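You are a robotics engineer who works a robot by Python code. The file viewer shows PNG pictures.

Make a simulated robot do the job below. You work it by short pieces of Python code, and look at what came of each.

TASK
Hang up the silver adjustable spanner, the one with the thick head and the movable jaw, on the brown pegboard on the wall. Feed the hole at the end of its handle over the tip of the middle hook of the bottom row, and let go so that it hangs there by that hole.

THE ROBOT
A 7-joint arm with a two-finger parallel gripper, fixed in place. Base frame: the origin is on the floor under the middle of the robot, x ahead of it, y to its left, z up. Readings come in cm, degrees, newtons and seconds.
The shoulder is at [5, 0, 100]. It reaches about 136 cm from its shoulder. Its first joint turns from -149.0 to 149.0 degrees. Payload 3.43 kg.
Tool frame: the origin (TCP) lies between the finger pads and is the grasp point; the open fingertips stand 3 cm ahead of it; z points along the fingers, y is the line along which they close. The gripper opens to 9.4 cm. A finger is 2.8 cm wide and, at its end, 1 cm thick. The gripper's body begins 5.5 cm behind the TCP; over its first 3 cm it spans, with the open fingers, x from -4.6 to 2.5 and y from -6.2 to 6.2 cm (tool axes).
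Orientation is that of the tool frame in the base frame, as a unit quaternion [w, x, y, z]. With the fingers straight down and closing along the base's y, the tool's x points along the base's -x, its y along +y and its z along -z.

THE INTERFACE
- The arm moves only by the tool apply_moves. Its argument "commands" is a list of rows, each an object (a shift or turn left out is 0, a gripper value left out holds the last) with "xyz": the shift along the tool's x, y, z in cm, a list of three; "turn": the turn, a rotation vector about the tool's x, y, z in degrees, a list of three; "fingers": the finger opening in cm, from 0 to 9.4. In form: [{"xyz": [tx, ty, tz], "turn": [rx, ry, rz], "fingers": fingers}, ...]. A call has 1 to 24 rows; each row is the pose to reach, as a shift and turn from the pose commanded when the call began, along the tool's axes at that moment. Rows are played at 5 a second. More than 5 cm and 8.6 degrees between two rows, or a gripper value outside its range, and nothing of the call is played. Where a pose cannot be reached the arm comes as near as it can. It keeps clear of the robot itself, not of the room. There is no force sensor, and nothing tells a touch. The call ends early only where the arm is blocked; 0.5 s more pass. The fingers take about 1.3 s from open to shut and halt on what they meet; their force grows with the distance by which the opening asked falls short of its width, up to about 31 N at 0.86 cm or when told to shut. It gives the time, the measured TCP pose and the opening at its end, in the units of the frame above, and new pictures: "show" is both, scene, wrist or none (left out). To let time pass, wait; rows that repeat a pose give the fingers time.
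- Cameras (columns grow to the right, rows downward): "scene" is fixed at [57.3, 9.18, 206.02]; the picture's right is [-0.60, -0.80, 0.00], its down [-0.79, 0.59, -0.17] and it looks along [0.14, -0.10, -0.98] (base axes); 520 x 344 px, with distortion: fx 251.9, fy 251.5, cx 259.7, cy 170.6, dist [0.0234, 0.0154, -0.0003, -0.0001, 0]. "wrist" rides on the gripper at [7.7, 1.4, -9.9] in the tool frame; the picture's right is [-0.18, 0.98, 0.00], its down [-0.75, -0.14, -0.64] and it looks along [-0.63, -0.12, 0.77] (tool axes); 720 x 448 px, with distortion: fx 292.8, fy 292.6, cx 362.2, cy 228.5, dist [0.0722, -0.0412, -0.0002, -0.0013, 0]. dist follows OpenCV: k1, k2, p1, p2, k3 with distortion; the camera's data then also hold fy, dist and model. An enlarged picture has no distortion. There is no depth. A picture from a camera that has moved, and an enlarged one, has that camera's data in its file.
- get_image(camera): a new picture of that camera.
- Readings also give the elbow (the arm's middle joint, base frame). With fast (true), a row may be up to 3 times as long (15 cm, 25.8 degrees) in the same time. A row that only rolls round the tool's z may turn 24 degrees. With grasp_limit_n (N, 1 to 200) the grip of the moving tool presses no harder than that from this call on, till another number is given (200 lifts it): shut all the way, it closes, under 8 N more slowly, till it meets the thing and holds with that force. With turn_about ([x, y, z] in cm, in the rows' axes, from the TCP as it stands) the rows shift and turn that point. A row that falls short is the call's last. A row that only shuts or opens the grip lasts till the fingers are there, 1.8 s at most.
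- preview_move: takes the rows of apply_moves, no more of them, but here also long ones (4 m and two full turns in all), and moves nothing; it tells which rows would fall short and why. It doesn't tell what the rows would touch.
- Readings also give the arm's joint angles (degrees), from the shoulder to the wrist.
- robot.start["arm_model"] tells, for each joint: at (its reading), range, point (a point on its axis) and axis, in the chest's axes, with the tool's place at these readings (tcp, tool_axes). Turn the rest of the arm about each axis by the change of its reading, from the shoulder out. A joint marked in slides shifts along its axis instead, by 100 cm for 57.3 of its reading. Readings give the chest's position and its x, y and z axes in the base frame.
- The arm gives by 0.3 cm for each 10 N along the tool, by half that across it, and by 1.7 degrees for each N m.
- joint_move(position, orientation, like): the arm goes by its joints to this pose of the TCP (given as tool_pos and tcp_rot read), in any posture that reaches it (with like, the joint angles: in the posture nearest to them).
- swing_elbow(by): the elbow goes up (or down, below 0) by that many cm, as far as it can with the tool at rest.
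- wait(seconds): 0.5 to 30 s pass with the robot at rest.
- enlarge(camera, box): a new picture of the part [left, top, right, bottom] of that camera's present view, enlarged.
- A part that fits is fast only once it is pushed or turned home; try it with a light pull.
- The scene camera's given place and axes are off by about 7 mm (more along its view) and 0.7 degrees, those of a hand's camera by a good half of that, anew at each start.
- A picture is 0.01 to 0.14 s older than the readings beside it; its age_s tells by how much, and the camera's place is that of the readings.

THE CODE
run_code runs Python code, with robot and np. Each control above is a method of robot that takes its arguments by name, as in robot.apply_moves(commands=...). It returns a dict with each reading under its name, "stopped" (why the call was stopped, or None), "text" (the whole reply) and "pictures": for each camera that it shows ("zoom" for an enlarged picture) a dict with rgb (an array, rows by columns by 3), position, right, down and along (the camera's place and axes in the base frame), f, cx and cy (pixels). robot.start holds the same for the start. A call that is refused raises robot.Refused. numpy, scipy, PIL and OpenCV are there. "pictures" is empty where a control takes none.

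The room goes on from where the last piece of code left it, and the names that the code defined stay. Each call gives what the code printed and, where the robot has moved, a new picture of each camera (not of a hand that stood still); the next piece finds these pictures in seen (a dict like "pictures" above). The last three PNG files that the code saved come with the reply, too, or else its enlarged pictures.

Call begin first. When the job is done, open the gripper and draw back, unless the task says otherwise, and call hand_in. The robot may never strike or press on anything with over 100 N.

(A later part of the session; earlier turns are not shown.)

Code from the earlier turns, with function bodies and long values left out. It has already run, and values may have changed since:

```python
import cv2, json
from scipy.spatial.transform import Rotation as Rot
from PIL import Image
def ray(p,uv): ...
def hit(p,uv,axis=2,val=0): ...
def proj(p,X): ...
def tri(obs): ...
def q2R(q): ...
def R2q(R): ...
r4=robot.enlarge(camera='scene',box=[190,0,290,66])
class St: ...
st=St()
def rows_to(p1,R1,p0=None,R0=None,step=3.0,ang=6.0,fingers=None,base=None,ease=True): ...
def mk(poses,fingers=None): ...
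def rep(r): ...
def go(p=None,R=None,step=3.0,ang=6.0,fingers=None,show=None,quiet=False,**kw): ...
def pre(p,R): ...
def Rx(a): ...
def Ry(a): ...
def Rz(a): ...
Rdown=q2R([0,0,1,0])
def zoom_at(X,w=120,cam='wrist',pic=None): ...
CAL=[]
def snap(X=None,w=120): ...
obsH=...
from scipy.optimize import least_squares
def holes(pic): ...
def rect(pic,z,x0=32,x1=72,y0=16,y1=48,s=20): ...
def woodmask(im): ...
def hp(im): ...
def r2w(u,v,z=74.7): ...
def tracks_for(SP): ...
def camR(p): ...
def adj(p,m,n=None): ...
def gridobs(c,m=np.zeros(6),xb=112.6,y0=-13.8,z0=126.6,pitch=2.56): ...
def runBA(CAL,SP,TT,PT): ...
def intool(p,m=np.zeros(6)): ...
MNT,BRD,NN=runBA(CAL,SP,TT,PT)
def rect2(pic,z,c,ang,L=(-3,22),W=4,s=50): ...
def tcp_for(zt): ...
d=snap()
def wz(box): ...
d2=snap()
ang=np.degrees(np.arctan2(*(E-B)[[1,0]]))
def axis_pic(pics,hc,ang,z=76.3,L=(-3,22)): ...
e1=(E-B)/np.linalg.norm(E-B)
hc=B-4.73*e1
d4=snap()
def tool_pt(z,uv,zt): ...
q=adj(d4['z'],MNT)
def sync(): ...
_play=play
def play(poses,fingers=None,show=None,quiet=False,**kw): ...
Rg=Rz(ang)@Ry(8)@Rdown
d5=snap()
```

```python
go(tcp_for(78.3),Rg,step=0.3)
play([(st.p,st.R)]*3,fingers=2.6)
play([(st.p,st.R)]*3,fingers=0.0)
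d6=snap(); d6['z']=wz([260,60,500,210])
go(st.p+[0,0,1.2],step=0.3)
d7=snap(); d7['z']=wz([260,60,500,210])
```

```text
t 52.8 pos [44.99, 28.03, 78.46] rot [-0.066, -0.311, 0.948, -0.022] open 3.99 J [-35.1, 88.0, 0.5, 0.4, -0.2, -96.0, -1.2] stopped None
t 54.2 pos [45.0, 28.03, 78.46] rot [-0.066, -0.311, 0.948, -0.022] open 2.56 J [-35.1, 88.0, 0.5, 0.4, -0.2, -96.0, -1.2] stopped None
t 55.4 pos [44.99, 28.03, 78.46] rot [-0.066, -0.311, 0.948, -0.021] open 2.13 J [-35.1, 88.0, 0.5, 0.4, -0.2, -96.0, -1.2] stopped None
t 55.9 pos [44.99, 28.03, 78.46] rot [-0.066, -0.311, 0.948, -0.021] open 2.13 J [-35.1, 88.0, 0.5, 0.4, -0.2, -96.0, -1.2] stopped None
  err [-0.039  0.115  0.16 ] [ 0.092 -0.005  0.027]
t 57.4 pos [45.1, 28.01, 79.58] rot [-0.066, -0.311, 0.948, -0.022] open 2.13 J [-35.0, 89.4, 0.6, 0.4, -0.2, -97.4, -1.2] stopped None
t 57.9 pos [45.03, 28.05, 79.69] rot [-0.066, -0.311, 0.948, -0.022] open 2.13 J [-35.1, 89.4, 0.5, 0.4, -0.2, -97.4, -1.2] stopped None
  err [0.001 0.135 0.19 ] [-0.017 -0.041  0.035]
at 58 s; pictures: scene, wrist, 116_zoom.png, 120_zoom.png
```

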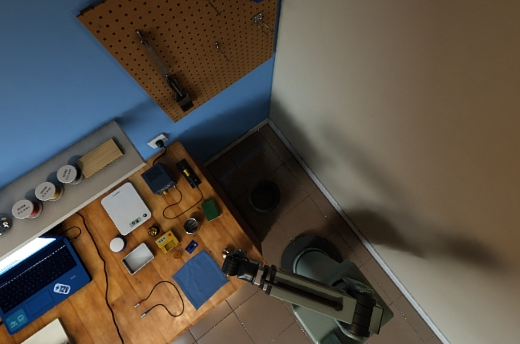

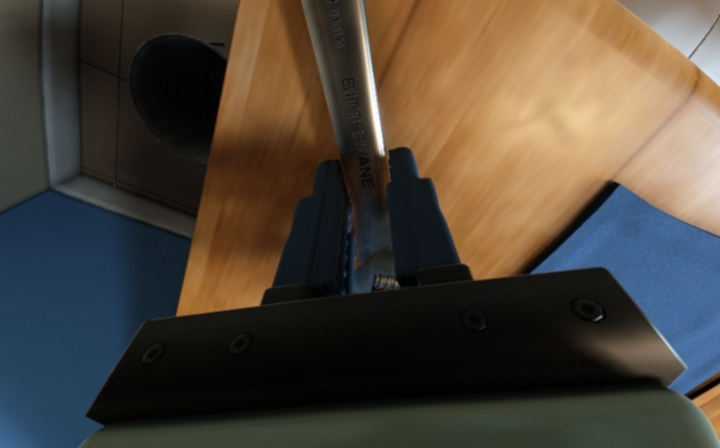

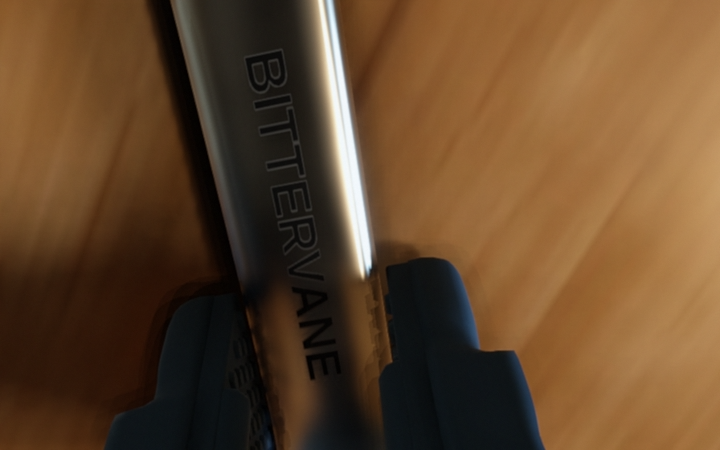

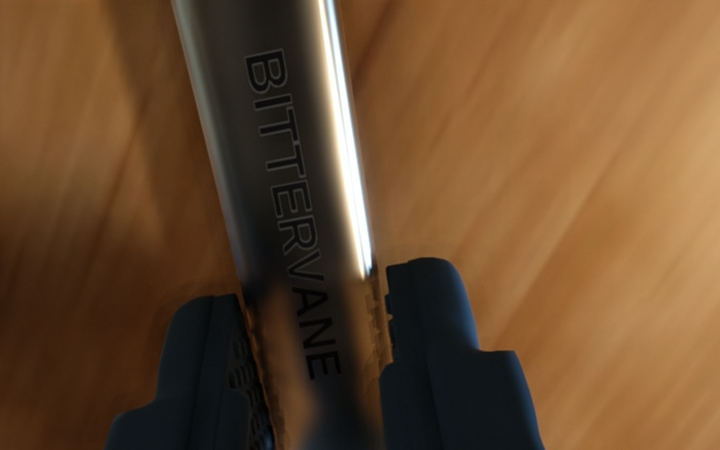

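```python
go(st.p+[8,0.7,0],step=1.0)
go([st.p[0],st.p[1],78.28],step=0.25)
d8=snap()
play([(st.p,st.R)]*3,fingers=4.2)
go(st.p+[0,0,2],step=0.7)
hc2=hc+[8,0.7,0]
G=hc2+5.8*e1; G[2]=76
Rg=Rz(ang)@Rdown
pre(tcp_for(78.2),Rg)
go(tcp_for(80.3),Rg,step=1.0,ang=2)
d9=snap(); d9['z']=wz([200,0,520,200])
axis_pic([adj(d9['z'],MNT)],hc2,ang)
```

```text
t 60.0 pos [53.08, 28.87, 79.57] rot [-0.067, -0.311, 0.948, -0.022] open 2.13 J [-31.2, 89.4, 2.6, 2.5, -0.8, -97.4, -5.1] stopped None
t 61.4 pos [52.88, 28.73, 78.32] rot [-0.066, -0.311, 0.948, -0.021] open 2.13 J [-31.2, 88.2, 2.6, 2.4, -0.7, -96.2, -5.1] stopped None
t 61.9 pos [52.9, 28.72, 78.31] rot [-0.066, -0.311, 0.948, -0.021] open 2.13 J [-31.2, 88.2, 2.6, 2.4, -0.7, -96.2, -5.1] stopped None
  err [-0.129  0.105  0.03 ] [ 0.092 -0.005  0.027]
t 63.3 pos [53.03, 28.92, 78.37] rot [-0.066, -0.311, 0.948, -0.021] open 4.24 J [-31.2, 88.2, 2.6, 2.4, -0.7, -96.2, -5.1] stopped None
t 64.4 pos [52.99, 28.75, 80.26] rot [-0.066, -0.311, 0.948, -0.021] open 4.24 J [-31.1, 90.0, 2.6, 2.4, -0.7, -98.0, -5.2] stopped None
every row is in reach
t 65.7 pos [49.92, 26.42, 80.42] rot [-0.002, -0.312, 0.95, -0.001] open 4.24 J [-30.4, 90.5, 0.7, 0.6, 0.1, -90.8, -5.9] stopped None
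t 66.2 pos [49.93, 26.44, 80.41] rot [-0.004, -0.311, 0.95, 0.0] open 4.24 J [-30.4, 90.5, 0.7, 0.6, 0.1, -90.9, -5.9] stopped None
  err [-0.031  0.078  0.11 ] [-0.143  0.436 -0.039]
at 66 s; pictures: scene, wrist, rs.png
```

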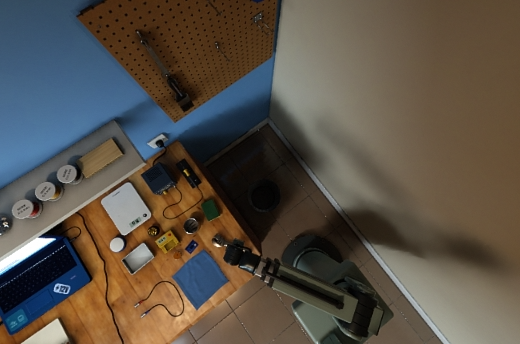

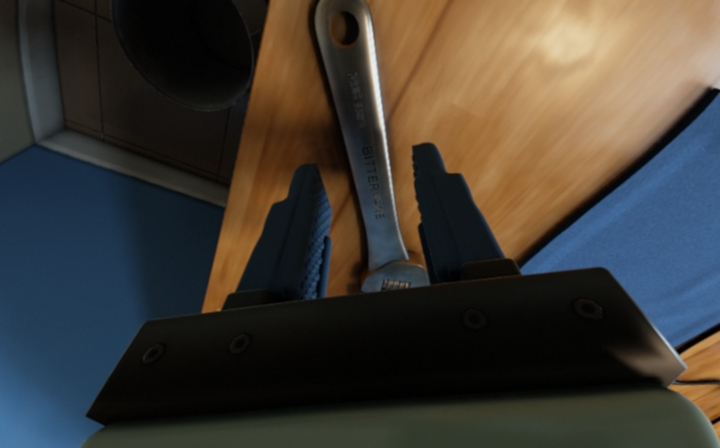

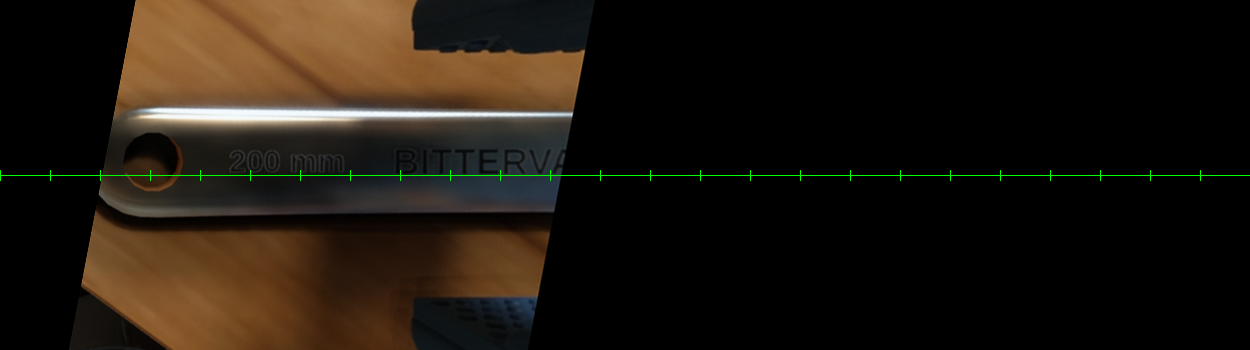

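```python
e2=np.array([-e1[1],e1[0],0])
G=hc2+5.75*e1+0.2*e2; G[2]=76
go(tcp_for(79.2),Rg,step=0.4)
go(tcp_for(78.15),Rg,step=0.25)
da=snap(); da['z']=wz([200,0,520,200])
play([(st.p,st.R)]*3,fingers=2.6)
play([(st.p,st.R)]*3,fingers=0.0)
db=snap(); db['z']=wz([200,0,520,200])
go(st.p+[0,0,1.5],step=0.25)
robot.wait(seconds=1.0)
dc=snap(); dc['z']=wz([200,0,520,200])
```

```text
t 67.3 pos [49.86, 26.67, 79.29] rot [-0.004, -0.311, 0.95, 0.0] open 4.24 J [-30.6, 89.2, 0.7, 0.6, 0.1, -89.6, -5.7] stopped None
t 68.6 pos [49.88, 26.63, 78.24] rot [-0.004, -0.311, 0.95, 0.0] open 4.24 J [-30.6, 88.1, 0.7, 0.6, 0.1, -88.5, -5.7] stopped None
t 69.1 pos [49.88, 26.63, 78.25] rot [-0.004, -0.311, 0.95, 0.0] open 4.24 J [-30.6, 88.1, 0.7, 0.6, 0.1, -88.5, -5.7] stopped None
  err [0.078 0.137 0.1  ] [-0.143  0.436 -0.039]
t 70.2 pos [49.88, 26.63, 78.25] rot [-0.004, -0.311, 0.95, 0.0] open 2.6 J [-30.6, 88.1, 0.7, 0.6, 0.1, -88.5, -5.7] stopped None
t 71.4 pos [49.89, 26.62, 78.25] rot [-0.004, -0.31, 0.951, 0.0] open 2.1 J [-30.6, 88.1, 0.7, 0.6, 0.0, -88.5, -5.6] stopped None
t 71.9 pos [49.89, 26.62, 78.25] rot [-0.004, -0.31, 0.951, 0.0] open 2.1 J [-30.6, 88.1, 0.7, 0.6, 0.0, -88.5, -5.6] stopped None
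  err [0.088 0.127 0.1  ] [-0.143  0.435 -0.184]
t 73.4 pos [49.88, 26.61, 79.68] rot [0.0, -0.312, 0.95, -0.002] open 2.1 J [-30.7, 89.7, 0.7, 0.5, -0.2, -89.9, -5.6] stopped None
t 74.9 pos [49.88, 26.6, 79.65] rot [0.0, -0.312, 0.95, -0.002] open 2.09 J [-30.7, 89.7, 0.7, 0.5, -0.2, -89.9, -5.6] stopped None
  err [0.078 0.107 0.   ] [-0.218 -0.071  0.07 ]
at 75 s; pictures: scene, wrist, 138_zoom.png, 143_zoom.png, 148_zoom.png
```

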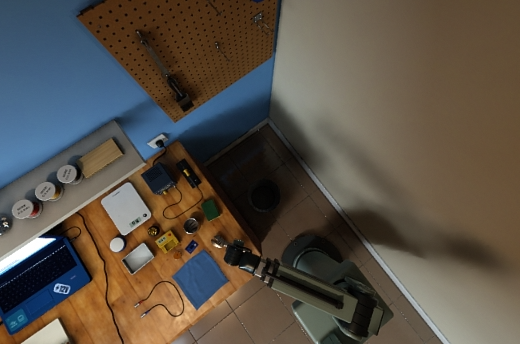

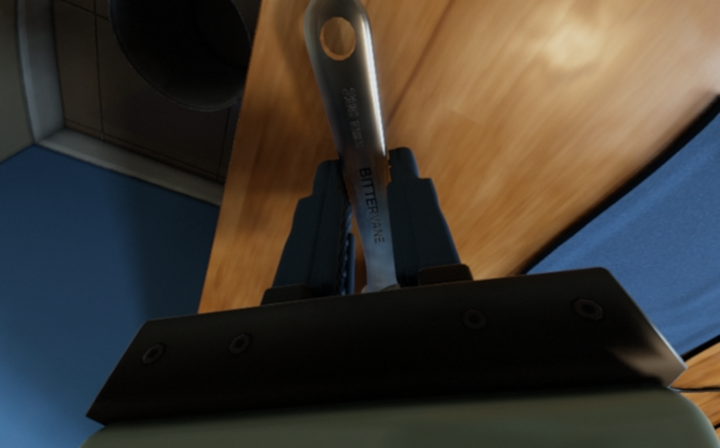

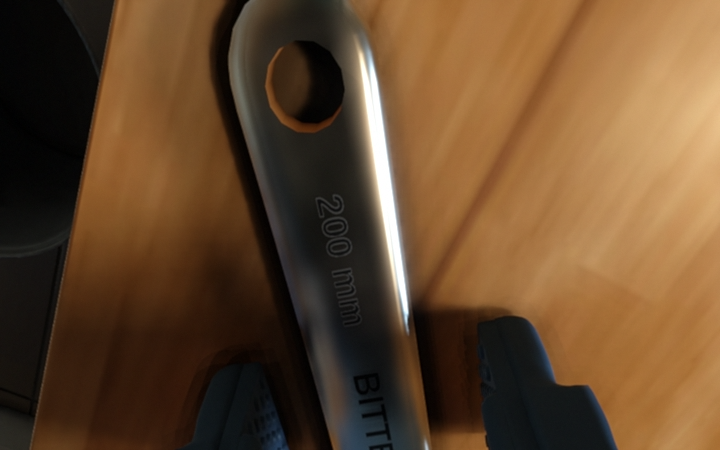

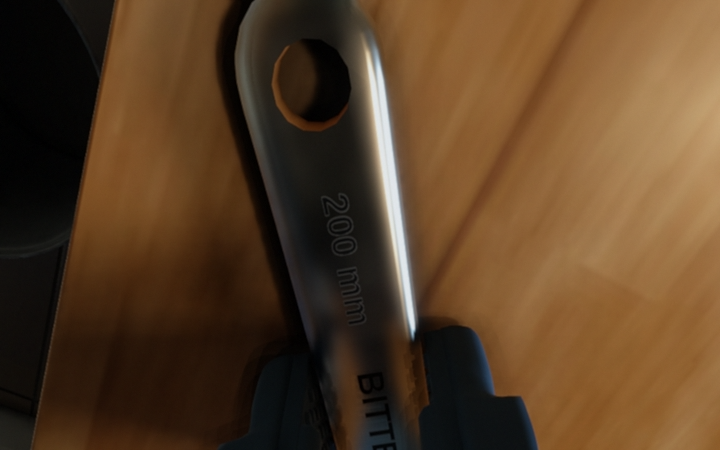

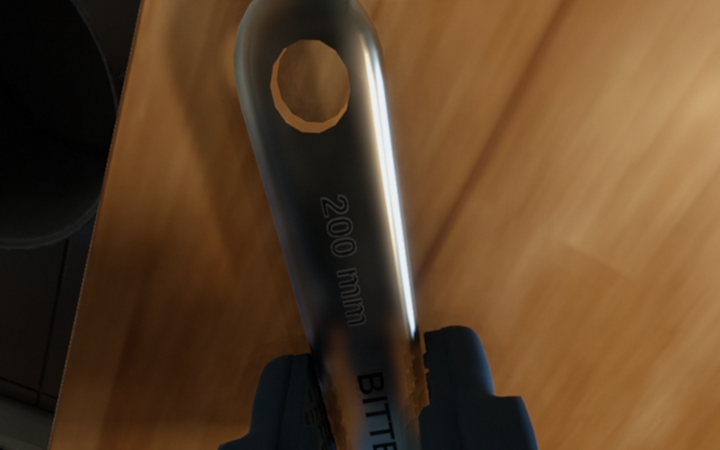

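```python
HB=[280,0,400,75]
h1=wz(HB)
robot.wait(seconds=4.0)
h2=wz(HB)
zs=robot.enlarge(camera='scene',box=[195,215,265,262])
```

```text
at 79 s; pictures: scene, wrist, 150_zoom.png, 152_zoom.png, 153_zoom.png
```

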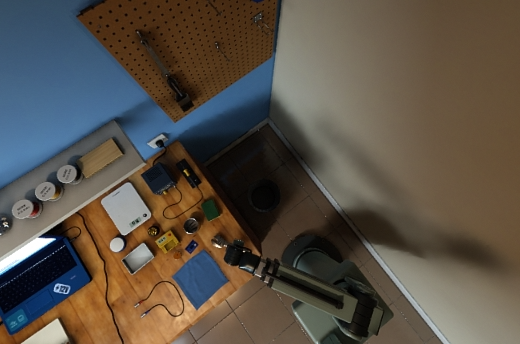

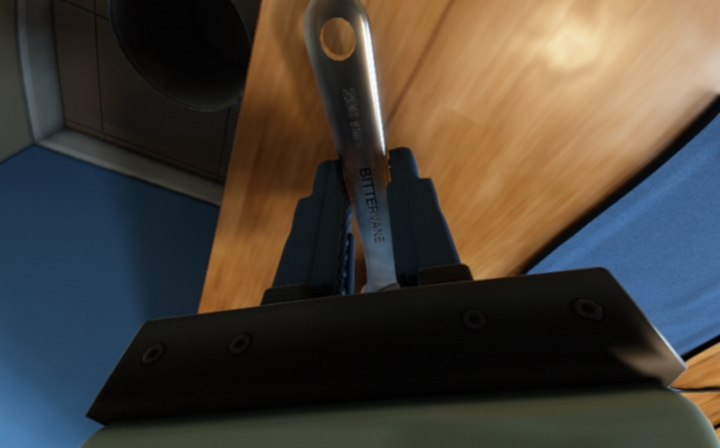

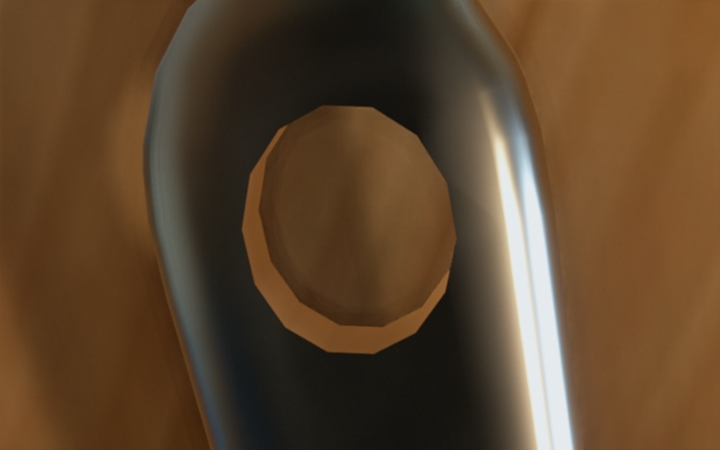

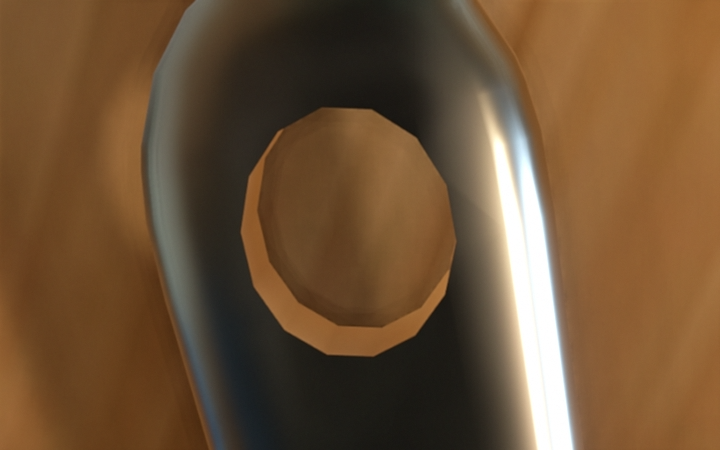

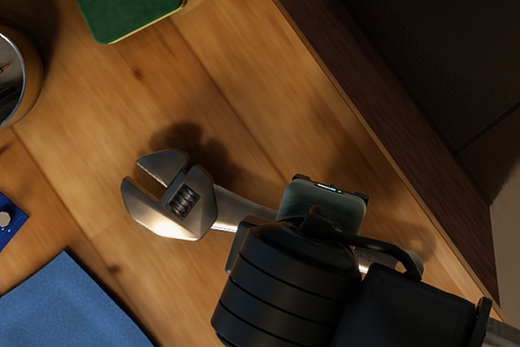

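```python
def Rh(phi,tw=0): return Ry(-(90-phi))@Rdown@Rz(180-tw)
pa=st.p+[0,0,12]; Ra=st.R
pb=np.array([66,19,103.]); Rb=Rz(22)@Ry(-45)@Rdown
pc=np.array([85,-12,122.]); Rc=Ry(-80)@Rdown
P=rows_to(pa,Ra,step=1.5)+rows_to(pb,Rb,pa,Ra,step=2.5,ang=5)+rows_to(pc,Rc,pb,Rb,step=2.5,ang=5)
print(len(P))
r=robot.preview_move(commands=mk([(pa,Ra),(pb,Rb),(pc,Rc),(pc,Rc@Rz(90)),(pc,Rc@Rz(179))])); print(r['text'])
if 'every row is in reach' in r['text']:
    play(P)
    h3=wz(HB)
```

```text
35
would fall short: row 5 (row 5: joint 7 at its end (1 is at the shoulder); short by 0.1 cm and 15.0 degrees; another posture of the arm reaches the last pose)
at 79 s; pictures: scene, wrist
```

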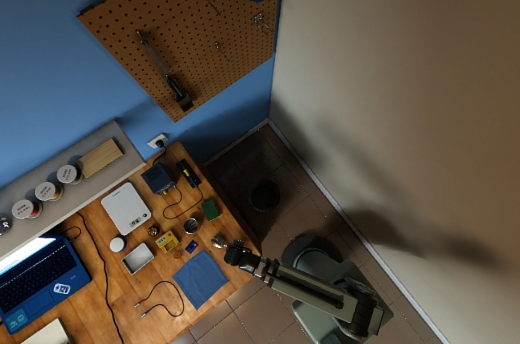

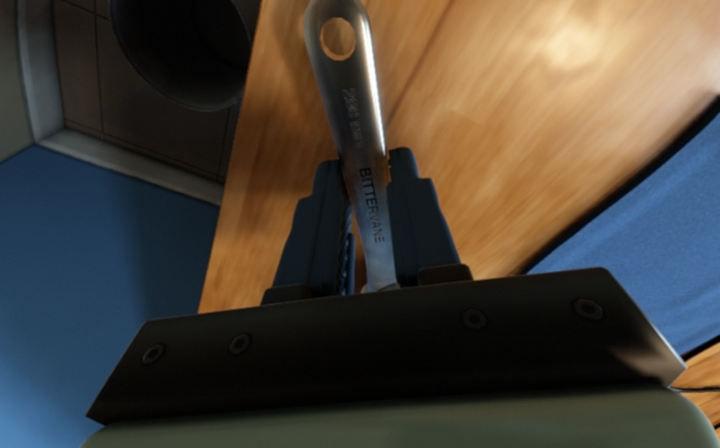

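```python
play(P)
h3=wz(HB)
for s in (179,170,-170,-179):
    print(s,robot.preview_move(commands=[{'turn':[0,0,s/2]},{'turn':[0,0,s]}])['text'])
```

```text
t 86.7 pos [85.11, -11.87, 122.2] rot [0.642, -0.001, 0.766, -0.002] open 2.1 J [11.2, 112.7, 4.8, 4.7, 19.6, -34.5, -18.5] stopped None
179 every row is in reach
170 every row is in reach
-170 would fall short: row 2 (row 2: joint 7 at its end (1 is at the shoulder); short by 0.1 cm and 14.0 degrees; another posture of the arm reaches the last pose)
-179 would fall short: row 2 (row 2: joint 7 at its end (1 is at the shoulder); short by 0.3 cm and 22.0 degrees; another posture of the arm reaches the last pose)
at 87 s; pictures: scene, wrist, 159_zoom.png
```

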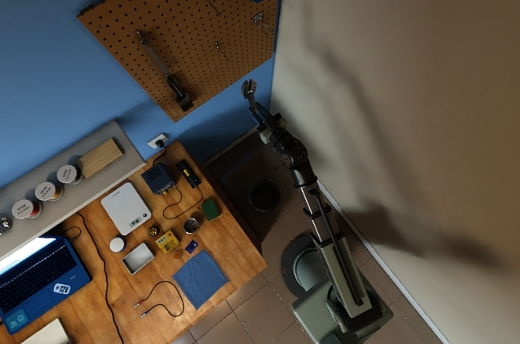

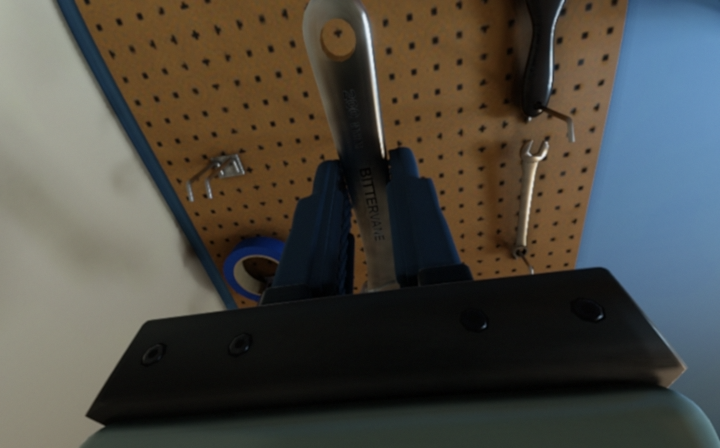

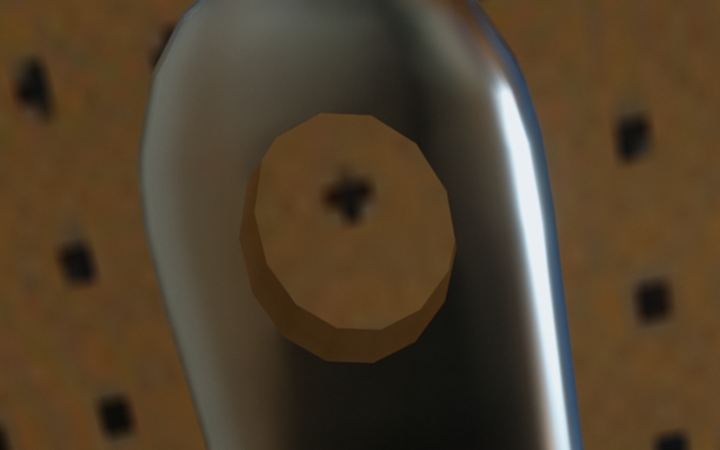

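```python
R0=st.R.copy()
play([(st.p,R0@Rz(a)) for a in np.linspace(0,175,23)[1:]])
print(np.abs(st.R-Rh(10,5)).max())
s1=snap(); h4=wz(HB)
```

```text
t 91.4 pos [84.99, -11.89, 122.21] rot [0.03, 0.767, 0.034, 0.64] open 2.1 J [11.1, 112.6, 4.8, 4.7, 19.5, -34.6, 156.6] stopped None
3.3306690738754696e-16
t 91.9 pos [85.0, -11.88, 122.2] rot [0.03, 0.767, 0.036, 0.64] open 2.1 J [11.1, 112.6, 4.8, 4.7, 19.5, -34.6, 156.4] stopped None
  err [0.   0.12 0.2 ] [-0.365  0.316  0.069]
at 92 s; pictures: scene, wrist, 168_zoom.png
```

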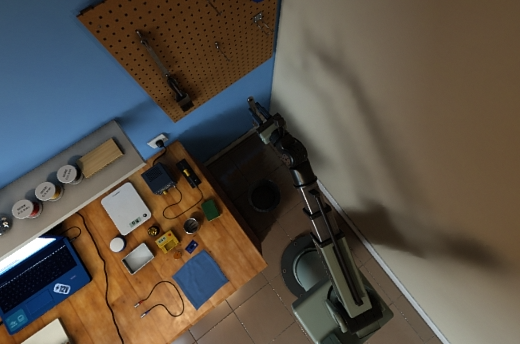

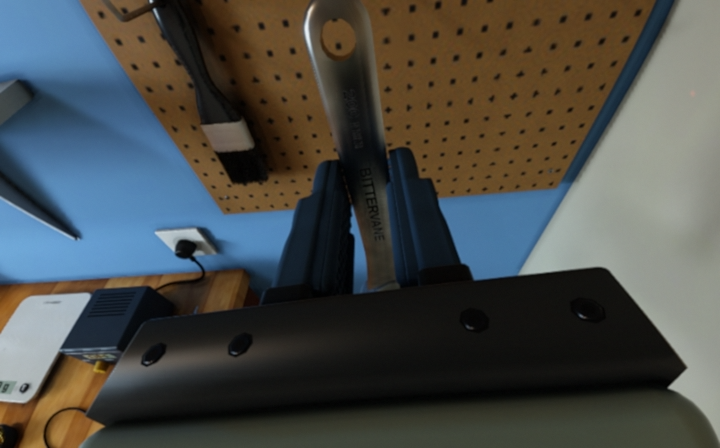

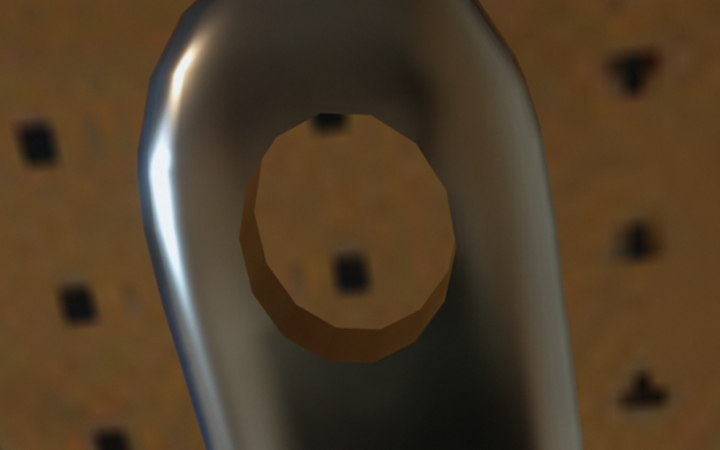

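```python
def fit_hole(z,near,far=None,r=None,zfix=None):
    q=intool(z,MNT)
    def model(x):
        R=Rot.from_rotvec(np.radians([x[3],x[4],0])).as_matrix(); return R
    def f(x):
        R=model(x); rr=x[5] if r is None else r; res=[]
        for pts,off in ((near,0),(far or [],x[6])):
            c=x[:3]+off*R[:,2]
            for uv in pts:
                o,dd=ray(q,uv); P=o+dd*((c-o)@R[:,2])/(dd@R[:,2]); res.append((np.linalg.norm(P-c)-rr)/0.005)
        res+= [x[3]/1.5, (x[4]-np.degrees((1.85-x[2])/5.75))/1.0,(x[6]-0.8)/0.3,(x[5]-0.56)/0.1]
        if zfix is not None: res.append((x[2]-zfix)/0.01)
        return res
    s=least_squares(f,[5.7,0,1.8,0,0,0.56,0.8]); return s.x,np.round(s.fun,1)
n2=[(328,107),(372,109),(416,137),(447,184),(456,240),(446,293),(416,336),(374,357),(328,355),(284,330),(254,287),(241,232),(248,177),(279,131)]
f2=[(258,206),(270,260),(298,301),(340,325),(384,327),(423,306)]
n4=[(322,113),(371,115),(416,144),(446,191),(455,244),(444,301),(414,342),(372,363),(326,361),(282,337),(253,296),(239,238),(246,182),(277,139)]
f4=[(254,210),(268,263),(296,304),(337,327),(381,330),(421,309)]
print('on table',fit_hole(db['z'],[(272,84),(351,87),(302,39),(319,39),(303,131),(320,131)],zfix=1.85))
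for r_ in (0.55,0.56,0.575):
    print(r_,fit_hole(h2,n2,f2,r=r_)[0],fit_hole(h4,n4,f4,r=r_)[0])
HOOK={}
for n,o in obsH.items():
    HOOK[n],e=tri([(adj(c['z'],MNT,NN[i]),uv) for i,(c,uv) in enumerate(zip(CAL,o))]); print(n,HOOK[n],e)
v=HOOK['tip']-HOOK['bend']; print(np.linalg.norm(v),np.degrees(np.arctan2(v[2],-v[0])))
v=HOOK['bend']-HOOK['root']; print(np.linalg.norm(v),np.degrees(np.arctan2(v[2],-v[0])))
```

```text
on table (array([ 5.844,  0.106,  1.851,  0.165, -0.689,  0.586,  0.8  ]), array([-1.3, -1. ,  0. ,  1.2,  1.8, -0.7,  0.1, -0.7,  0. ,  0.3,  0.1]))
0.55 [ 5.928  0.17   0.922 -2.88   3.167  0.56   0.584] [ 5.914  0.162  0.843 -2.502  4.238  0.56   0.604]
0.56 [ 5.905  0.151  1.124 -2.416  2.404  0.56   0.634] [ 5.89   0.143  1.044 -2.101  3.506  0.56   0.65 ]
0.575 [ 5.869  0.122  1.425 -1.67   1.274  0.56   0.72 ] [ 5.854  0.115  1.343 -1.465  2.427  0.56   0.73 ]
tip [104.323 -14.183 127.176] [0.01, 0.02, 0.019, 0.014]
bend [105.109 -14.152 125.397] [0.027, 0.023, 0.022, 0.022]
root [112.167 -14.131 124.974] [0.052, 0.007, 0.024, 0.06]
top [112.3   -14.168 126.964] [0.023, 0.051, 0.025, 0.013]
1.9456489921981037 66.14673152926795
7.070467651426651 3.4276679853015626
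at 92 s; pictures: none, as the robot has not moved
```

```python
print('upper hook tip/bend approx',hit(adj(CAL[0]['pic'],MNT,NN[0]),(325,267),1,-14.2),hit(adj(CAL[0]['pic'],MNT,NN[0]),(325,267),0,104.3),hit(adj(CAL[0]['pic'],MNT,NN[0]),(335,240),0,112.3))
print(tri([(adj(CAL[0]['pic'],MNT,NN[0]),(325,267)),(r4['pictures']['zoom'],(162,68))]))
Hm=np.array([5.85,0.10,1.95])
TIP=HOOK['tip'];BEND=HOOK['bend'];ROOT=HOOK['root']
ut=(TIP-BEND)/np.linalg.norm(TIP-BEND); us=(ROOT-BEND)/np.linalg.norm(ROOT-BEND)
def pose(H,phi,tw=5):
    R=Rh(phi,tw); return np.array(H,float)-R@Hm,R
p1,R1=pose([96,-14.2,131],58)
p2,R2=pose(TIP+3.5*ut,58)
print(p1,p2,p2+R2@np.array([7.3,1.2,-9.7]))
print(robot.preview_move(commands=mk([(p1,R1),(p2,R2),pose(BEND,35),pose(BEND+3*us,10),pose(BEND+3*us,5,0)]))['text'])
```

```text
upper hook tip/bend approx [104.153 -14.2   147.477] [104.3   -14.242 147.525] [112.3   -14.157 146.115]
(array([105.078, -14.143, 147.71 ]), [0.311, 0.311])
[ 90.017 -14.61  129.561] [ 96.925 -14.648 128.938] [ 98.04  -15.207 141.073]
every row is in reach
at 92 s; pictures: scene, wrist
```

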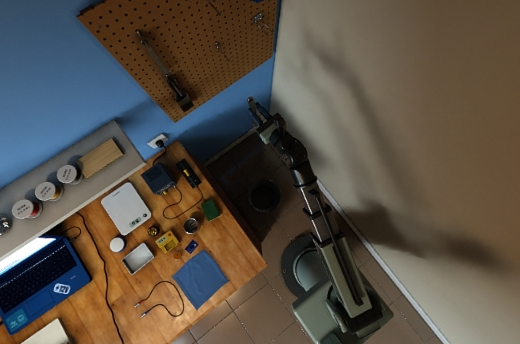

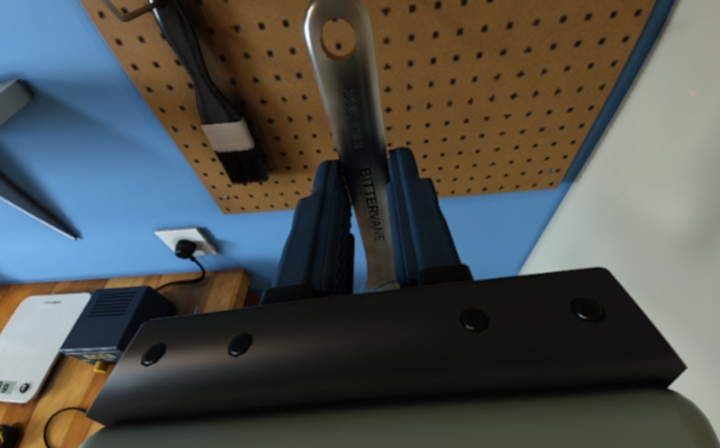

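```python
go(p1,R1,step=2,ang=4)
go(p2,R2,step=1.0)
def look(box=HB,save='ov.png'):
    r=robot.wait(seconds=0.5); z=wz(box)
    q=adj(z,MNT); im=z['rgb'].copy()
    for X,col in ((TIP,(0,255,0)),(BEND,(255,0,0)),(BEND+2*us,(255,255,0))):
        u,v=proj(q,X)[0]; cv2.drawMarker(im,(int(u),int(v)),col,cv2.MARKER_CROSS,14,1)
    Image.fromarray(im).save(save)
    p=np.array(r['tool_pos']);R=q2R(r['tcp_rot'])
    rep(r); print(' hole(read)',p+R@Hm,'hole(cmd)',st.p+st.R@Hm,'tip px pred',proj(q,TIP)[0])
    return dict(z=z,p=p,R=R,cmd=(st.p.copy(),st.R.copy()))
L1=look()
zs=robot.enlarge(camera='scene',box=[185,20,275,80])['pictures']['zoom']; Image.fromarray(zs['rgb']).save('zs.png')
```

```text
t 95.0 pos [90.04, -14.44, 129.66] rot [0.015, 0.961, 0.043, 0.274] open 2.1 J [10.9, 121.6, 11.2, 11.1, 5.5, -90.2, 165.5] stopped None
t 96.9 pos [97.04, -14.5, 128.9] rot [0.012, 0.96, 0.043, 0.276] open 2.1 J [10.1, 119.0, 12.8, 12.7, 5.3, -87.4, 166.1] stopped None
t 97.4 pos [97.03, -14.52, 128.91] rot [0.012, 0.96, 0.043, 0.276] open 2.1 J [10.1, 119.0, 12.8, 12.7, 5.3, -87.4, 166.1] stopped None
 hole(read) [103.01  -14.096 130.357] hole(cmd) [102.908 -14.238 130.377] tip px pred [404.795 247.93 ]
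at 97 s; pictures: scene, wrist, ov.png, zs.png
```

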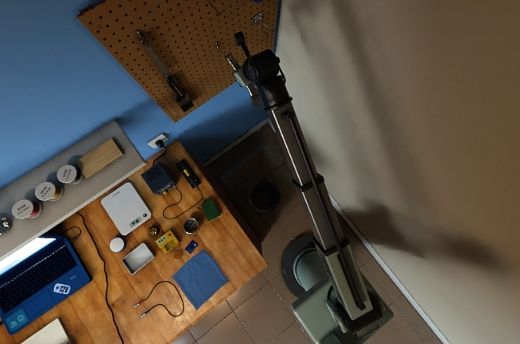

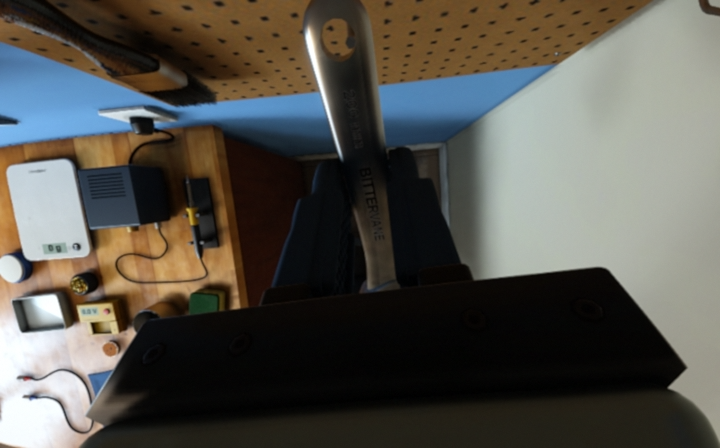

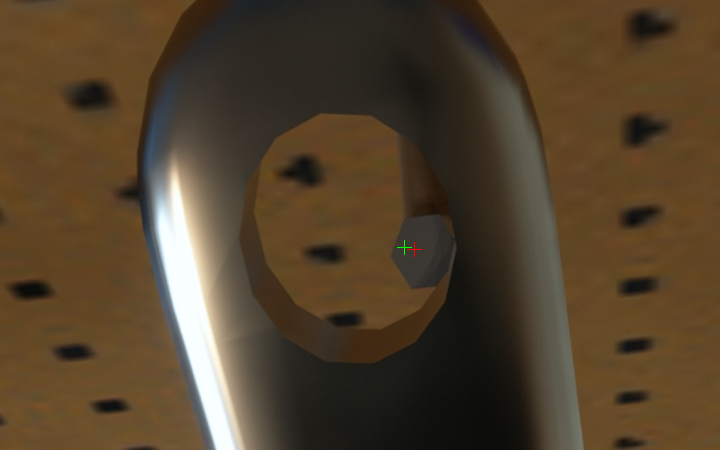

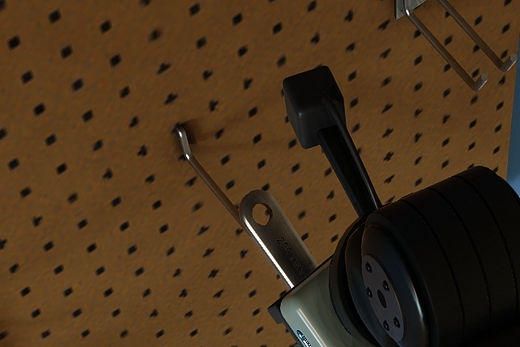

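```python
def tip_tool(L,uv):
    q=intool(L['z'],MNT); o,dd=ray(q,uv)
    qb=adj(L['z'],MNT); rng=np.linalg.norm(TIP-qb['position'])
    return o+dd*rng
def tip_cmd(L,uv):
    t=tip_tool(L,uv); X=L['cmd'][0]+L['cmd'][1]@t
    print('tip in tool',t,'rel hole',t-Hm,'tip in commanded frame',X,'offset',X-TIP); return X-TIP
OFF=tip_cmd(L1,(421,252))
p,R=pose(TIP+OFF+1.2*ut,58); go(p,R,step=0.4)
L2=look()
```

```text
tip in tool [5.211 0.246 5.321] rel hole [-0.639  0.146  3.371] tip in commanded frame [104.165 -14.439 127.188] offset [-0.158 -0.257  0.012]
t 99.0 pos [97.83, -14.8, 127.0] rot [0.012, 0.96, 0.043, 0.276] open 2.1 J [10.2, 117.7, 12.7, 12.7, 5.3, -86.1, 165.9] stopped None
t 99.5 pos [97.82, -14.8, 127.01] rot [0.012, 0.96, 0.043, 0.276] open 2.1 J [10.2, 117.7, 12.7, 12.7, 5.3, -86.1, 165.9] stopped None
 hole(read) [103.8   -14.376 128.457] hole(cmd) [103.679 -14.458 128.285] tip px pred [352.843 234.174]
at 99 s; pictures: scene, wrist, ov.png
```

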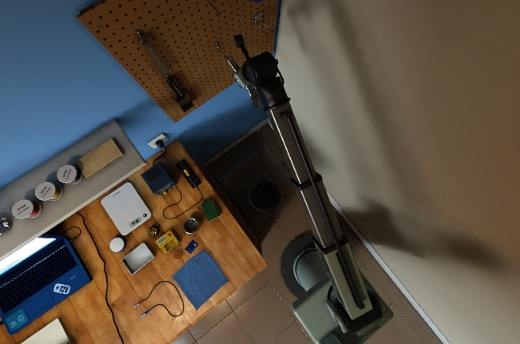

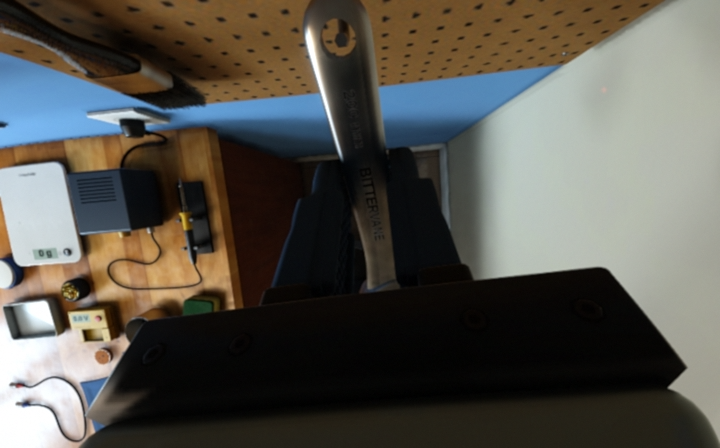

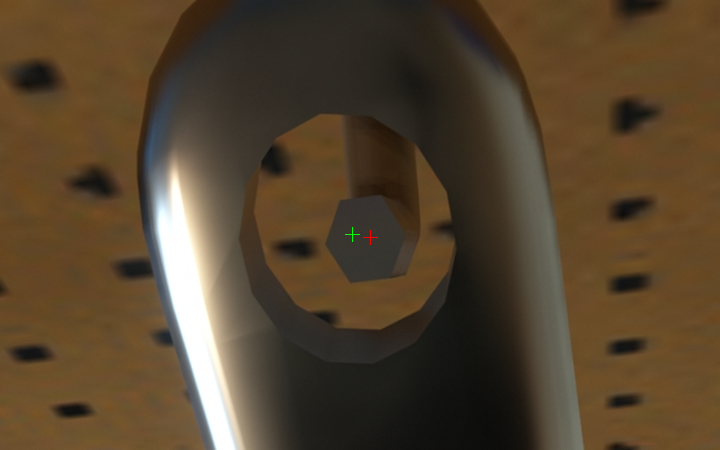

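```python
OFF2=tip_cmd(L2,(366,238))
OFF=0.3*OFF+0.7*OFF2
p,R=pose(TIP+OFF-0.6*ut,58); go(p,R,step=0.25)
L3=look()
def szoom(box=[195,25,255,65]):
    zs=robot.enlarge(camera='scene',box=box)['pictures']['zoom']; Image.fromarray(zs['rgb']).resize((1040,694),Image.BICUBIC).save('zs.png'); return zs
zs=szoom()
```

```text
tip in tool [5.639 0.065 3.127] rel hole [-0.211 -0.035  1.177] tip in commanded frame [104.123 -14.442 127.174] offset [-0.2   -0.26  -0.002]
t 101.5 pos [98.46, -14.72, 125.1] rot [0.012, 0.96, 0.043, 0.276] open 2.1 J [10.0, 116.6, 12.7, 12.6, 5.3, -85.0, 165.9] stopped None
t 102.0 pos [98.46, -14.73, 125.11] rot [0.012, 0.96, 0.043, 0.276] open 2.1 J [10.0, 116.6, 12.7, 12.6, 5.3, -85.0, 165.9] stopped None
 hole(read) [104.44  -14.306 126.557] hole(cmd) [104.378 -14.432 126.63 ] tip px pred [313.509 194.709]
at 102 s; pictures: scene, wrist, ov.png, zs.png
```

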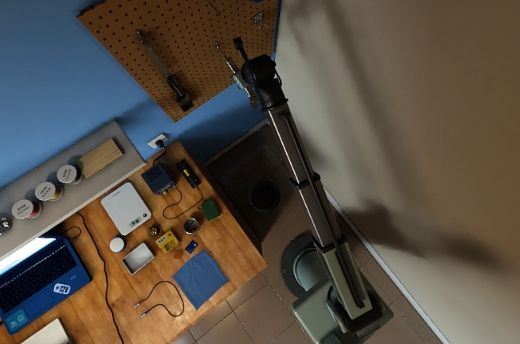

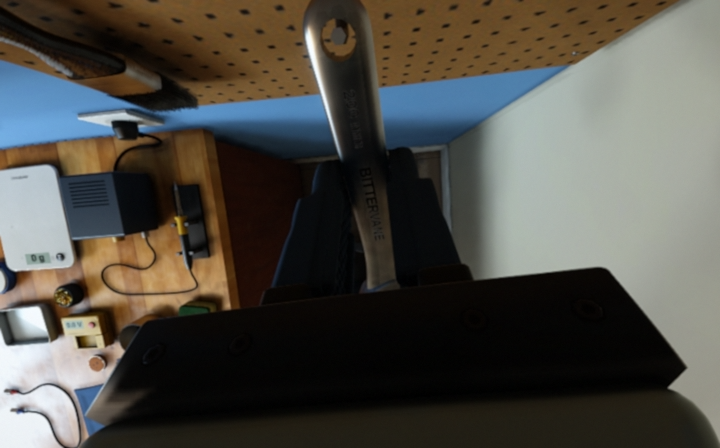

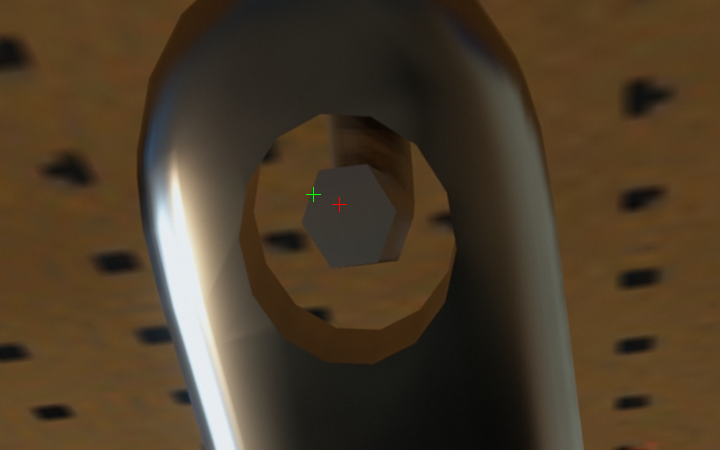

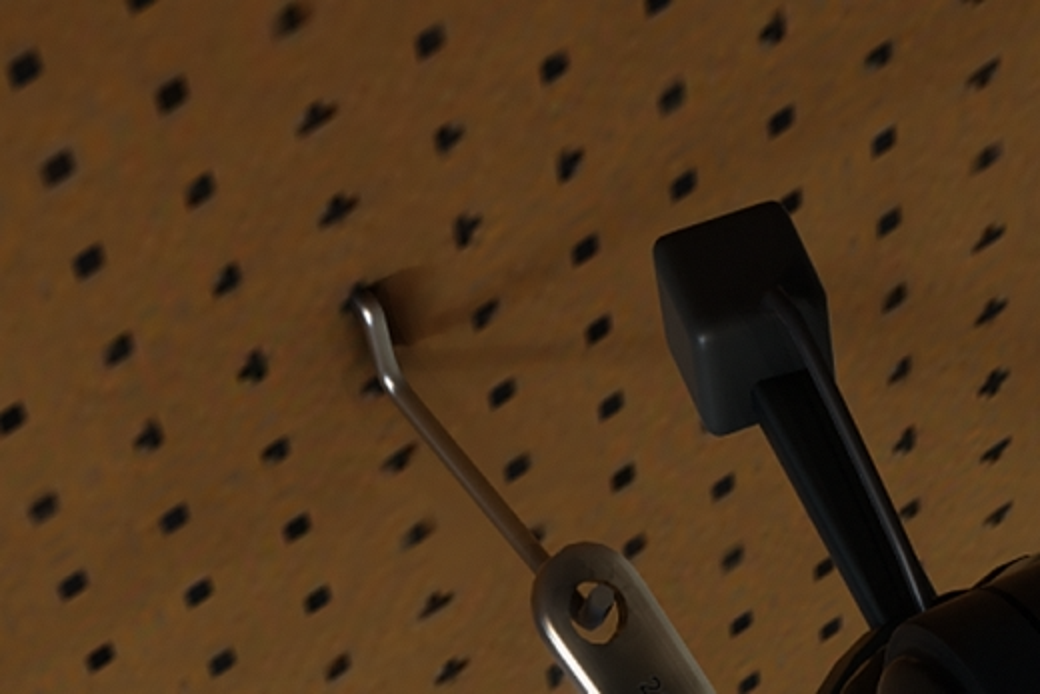

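```python
OFF3=tip_cmd(L3,(349,216))
OFF=0.5*OFF+0.5*OFF3
def wire(s): return BEND+(-s*ut if s<0 else s*us)
def plan(s,w=0.65):
    c=np.mean([wire(s+k) for k in np.linspace(-0.5,0.5,21)],0)
    v=wire(s+w)-wire(s-w); phin=np.degrees(np.arctan2(-v[2],v[0]))
    return c,phin
def clear(c,phin):
    n=np.array([np.cos(np.radians(phin)),0,-np.sin(np.radians(phin))]); x=np.array([n[2]*-1,0,n[0]])
    W=np.array([wire(s) for s in np.linspace(-1.95,6,400)])-c; a=np.abs(W@n);b=W@x
    out=[]
    for sg in (1,-1):
        dx=np.maximum(0.57-sg*b,0); dz=np.maximum(a-0.39,0); out.append(np.hypot(dx,dz).min()-0.24)
    return np.round(out,2)
SS=[-1.35,-1.1,-0.85,-0.65,-0.5,-0.35,-0.2,-0.1,0,0.1,0.2,0.35,0.5,0.65,0.85,1.1,1.5,2,2.5,3,3.5]
PH=np.interp(SS,[-1.35,-0.65,0,0.65,1.5,3.5],[55,52,35,17,8,4])
for s,ph in zip(SS,PH): print(s,round(plan(s)[1],1),round(ph,1),clear(plan(s)[0],ph))
def path(i0,i1,tw=5):
    return [pose(plan(s)[0]+OFF,ph+3,tw) for s,ph in zip(SS[i0:i1],PH[i0:i1])]
play(path(0,4))
L4=look(); zs=szoom()
```

```text
tip in tool [5.968 0.151 1.373] rel hole [ 0.118  0.051 -0.577] tip in commanded frame [104.175 -14.472 127.183] offset [-0.147 -0.29   0.007]
-1.35 66.1 55.0 [0.24 0.24]
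-1.1 66.1 53.9 [0.23 0.23]
-0.85 66.1 52.9 [0.23 0.23]
-0.65 66.1 52.0 [0.22 0.22]
-0.5 59.9 48.1 [0.18 0.19]
-0.35 53.0 44.2 [0.16 0.19]
-0.2 45.4 40.2 [0.15 0.19]
-0.1 40.1 37.6 [0.15 0.19]
0 34.8 35.0 [0.16 0.2 ]
0.1 29.4 32.2 [0.15 0.19]
0.2 24.2 29.5 [0.15 0.19]
0.35 16.6 25.3 [0.16 0.19]
0.5 9.7 21.2 [0.18 0.19]
0.65 3.4 17.0 [0.22 0.22]
0.85 3.4 14.9 [0.24 0.24]
1.1 3.4 12.2 [0.26 0.26]
1.5 3.4 8.0 [0.3 0.3]
2 3.4 7.0 [0.3 0.3]
2.5 3.4 6.0 [0.31 0.31]
3 3.4 5.0 [0.32 0.32]
3.5 3.4 4.0 [0.33 0.33]
t 103.2 pos [98.91, -14.59, 124.32] rot [0.014, 0.953, 0.042, 0.299] open 2.1 J [10.1, 115.9, 12.4, 12.3, 5.6, -81.5, 165.8] stopped None
t 103.7 pos [98.9, -14.6, 124.32] rot [0.014, 0.953, 0.042, 0.299] open 2.1 J [10.1, 115.9, 12.4, 12.3, 5.6, -81.5, 165.8] stopped None
 hole(read) [104.804 -14.185 126.053] hole(cmd) [104.679 -14.436 125.996] tip px pred [328.23  191.631]
at 104 s; pictures: scene, wrist, ov.png, zs.png
```

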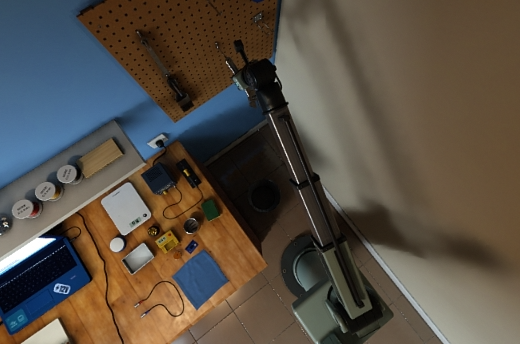

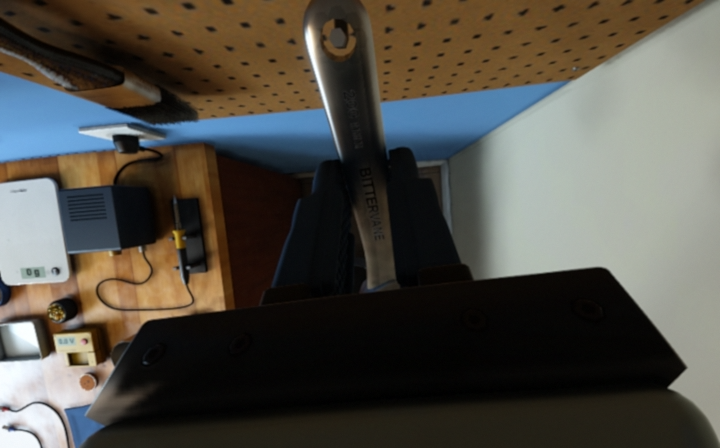

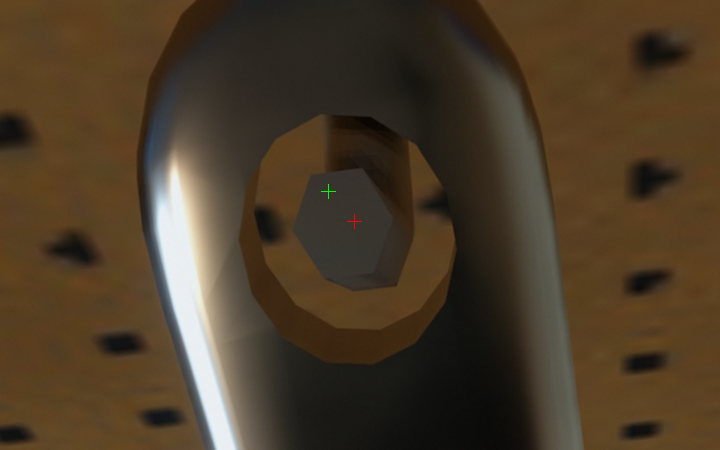

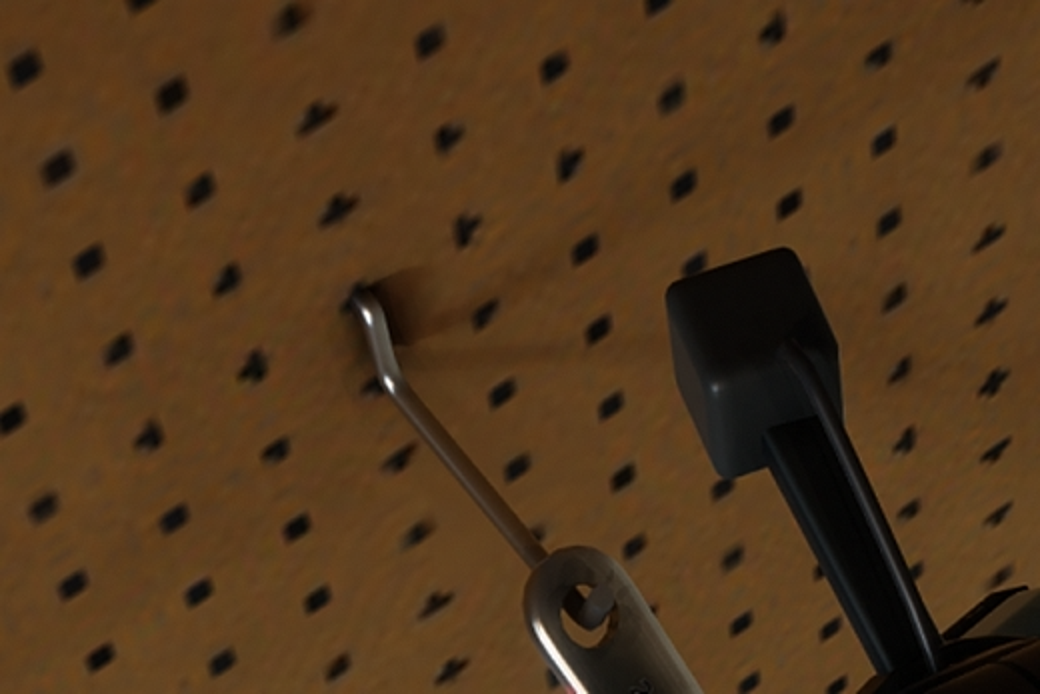

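```python
def dense(P,n=2):
    out=[];p0,R0=st.p,st.R
    for p,R in P:
        rv=Rot.from_matrix(R0.T@R).as_rotvec(); H0=p0+R0@Hm; H1=p+R@Hm
        for k in range(1,n+1):
            Rk=R0@Rot.from_rotvec(rv*k/n).as_matrix(); out.append((H0+(H1-H0)*k/n-Rk@Hm,Rk))
        p0,R0=p,R
    return out
tip_cmd(L4,(343,224))
play(dense(path(4,9)))
L5=look(); zs=szoom()
```

```text
tip in tool [6.011 0.171 0.75 ] rel hole [ 0.161  0.071 -1.2  ] tip in commanded frame [104.127 -14.493 127.074] offset [-0.196 -0.31  -0.102]
t 105.9 pos [100.06, -14.87, 122.12] rot [0.019, 0.899, 0.039, 0.437] open 2.1 J [10.5, 113.2, 10.9, 10.8, 9.5, -62.1, 164.0] stopped None
t 106.4 pos [100.06, -14.86, 122.13] rot [0.019, 0.899, 0.038, 0.437] open 2.1 J [10.5, 113.2, 10.9, 10.8, 9.4, -62.2, 164.1] stopped None
 hole(read) [105.2   -14.465 125.516] hole(cmd) [105.02  -14.428 125.513] tip px pred [284.495  78.238]
at 106 s; pictures: scene, wrist, ov.png, zs.png
```

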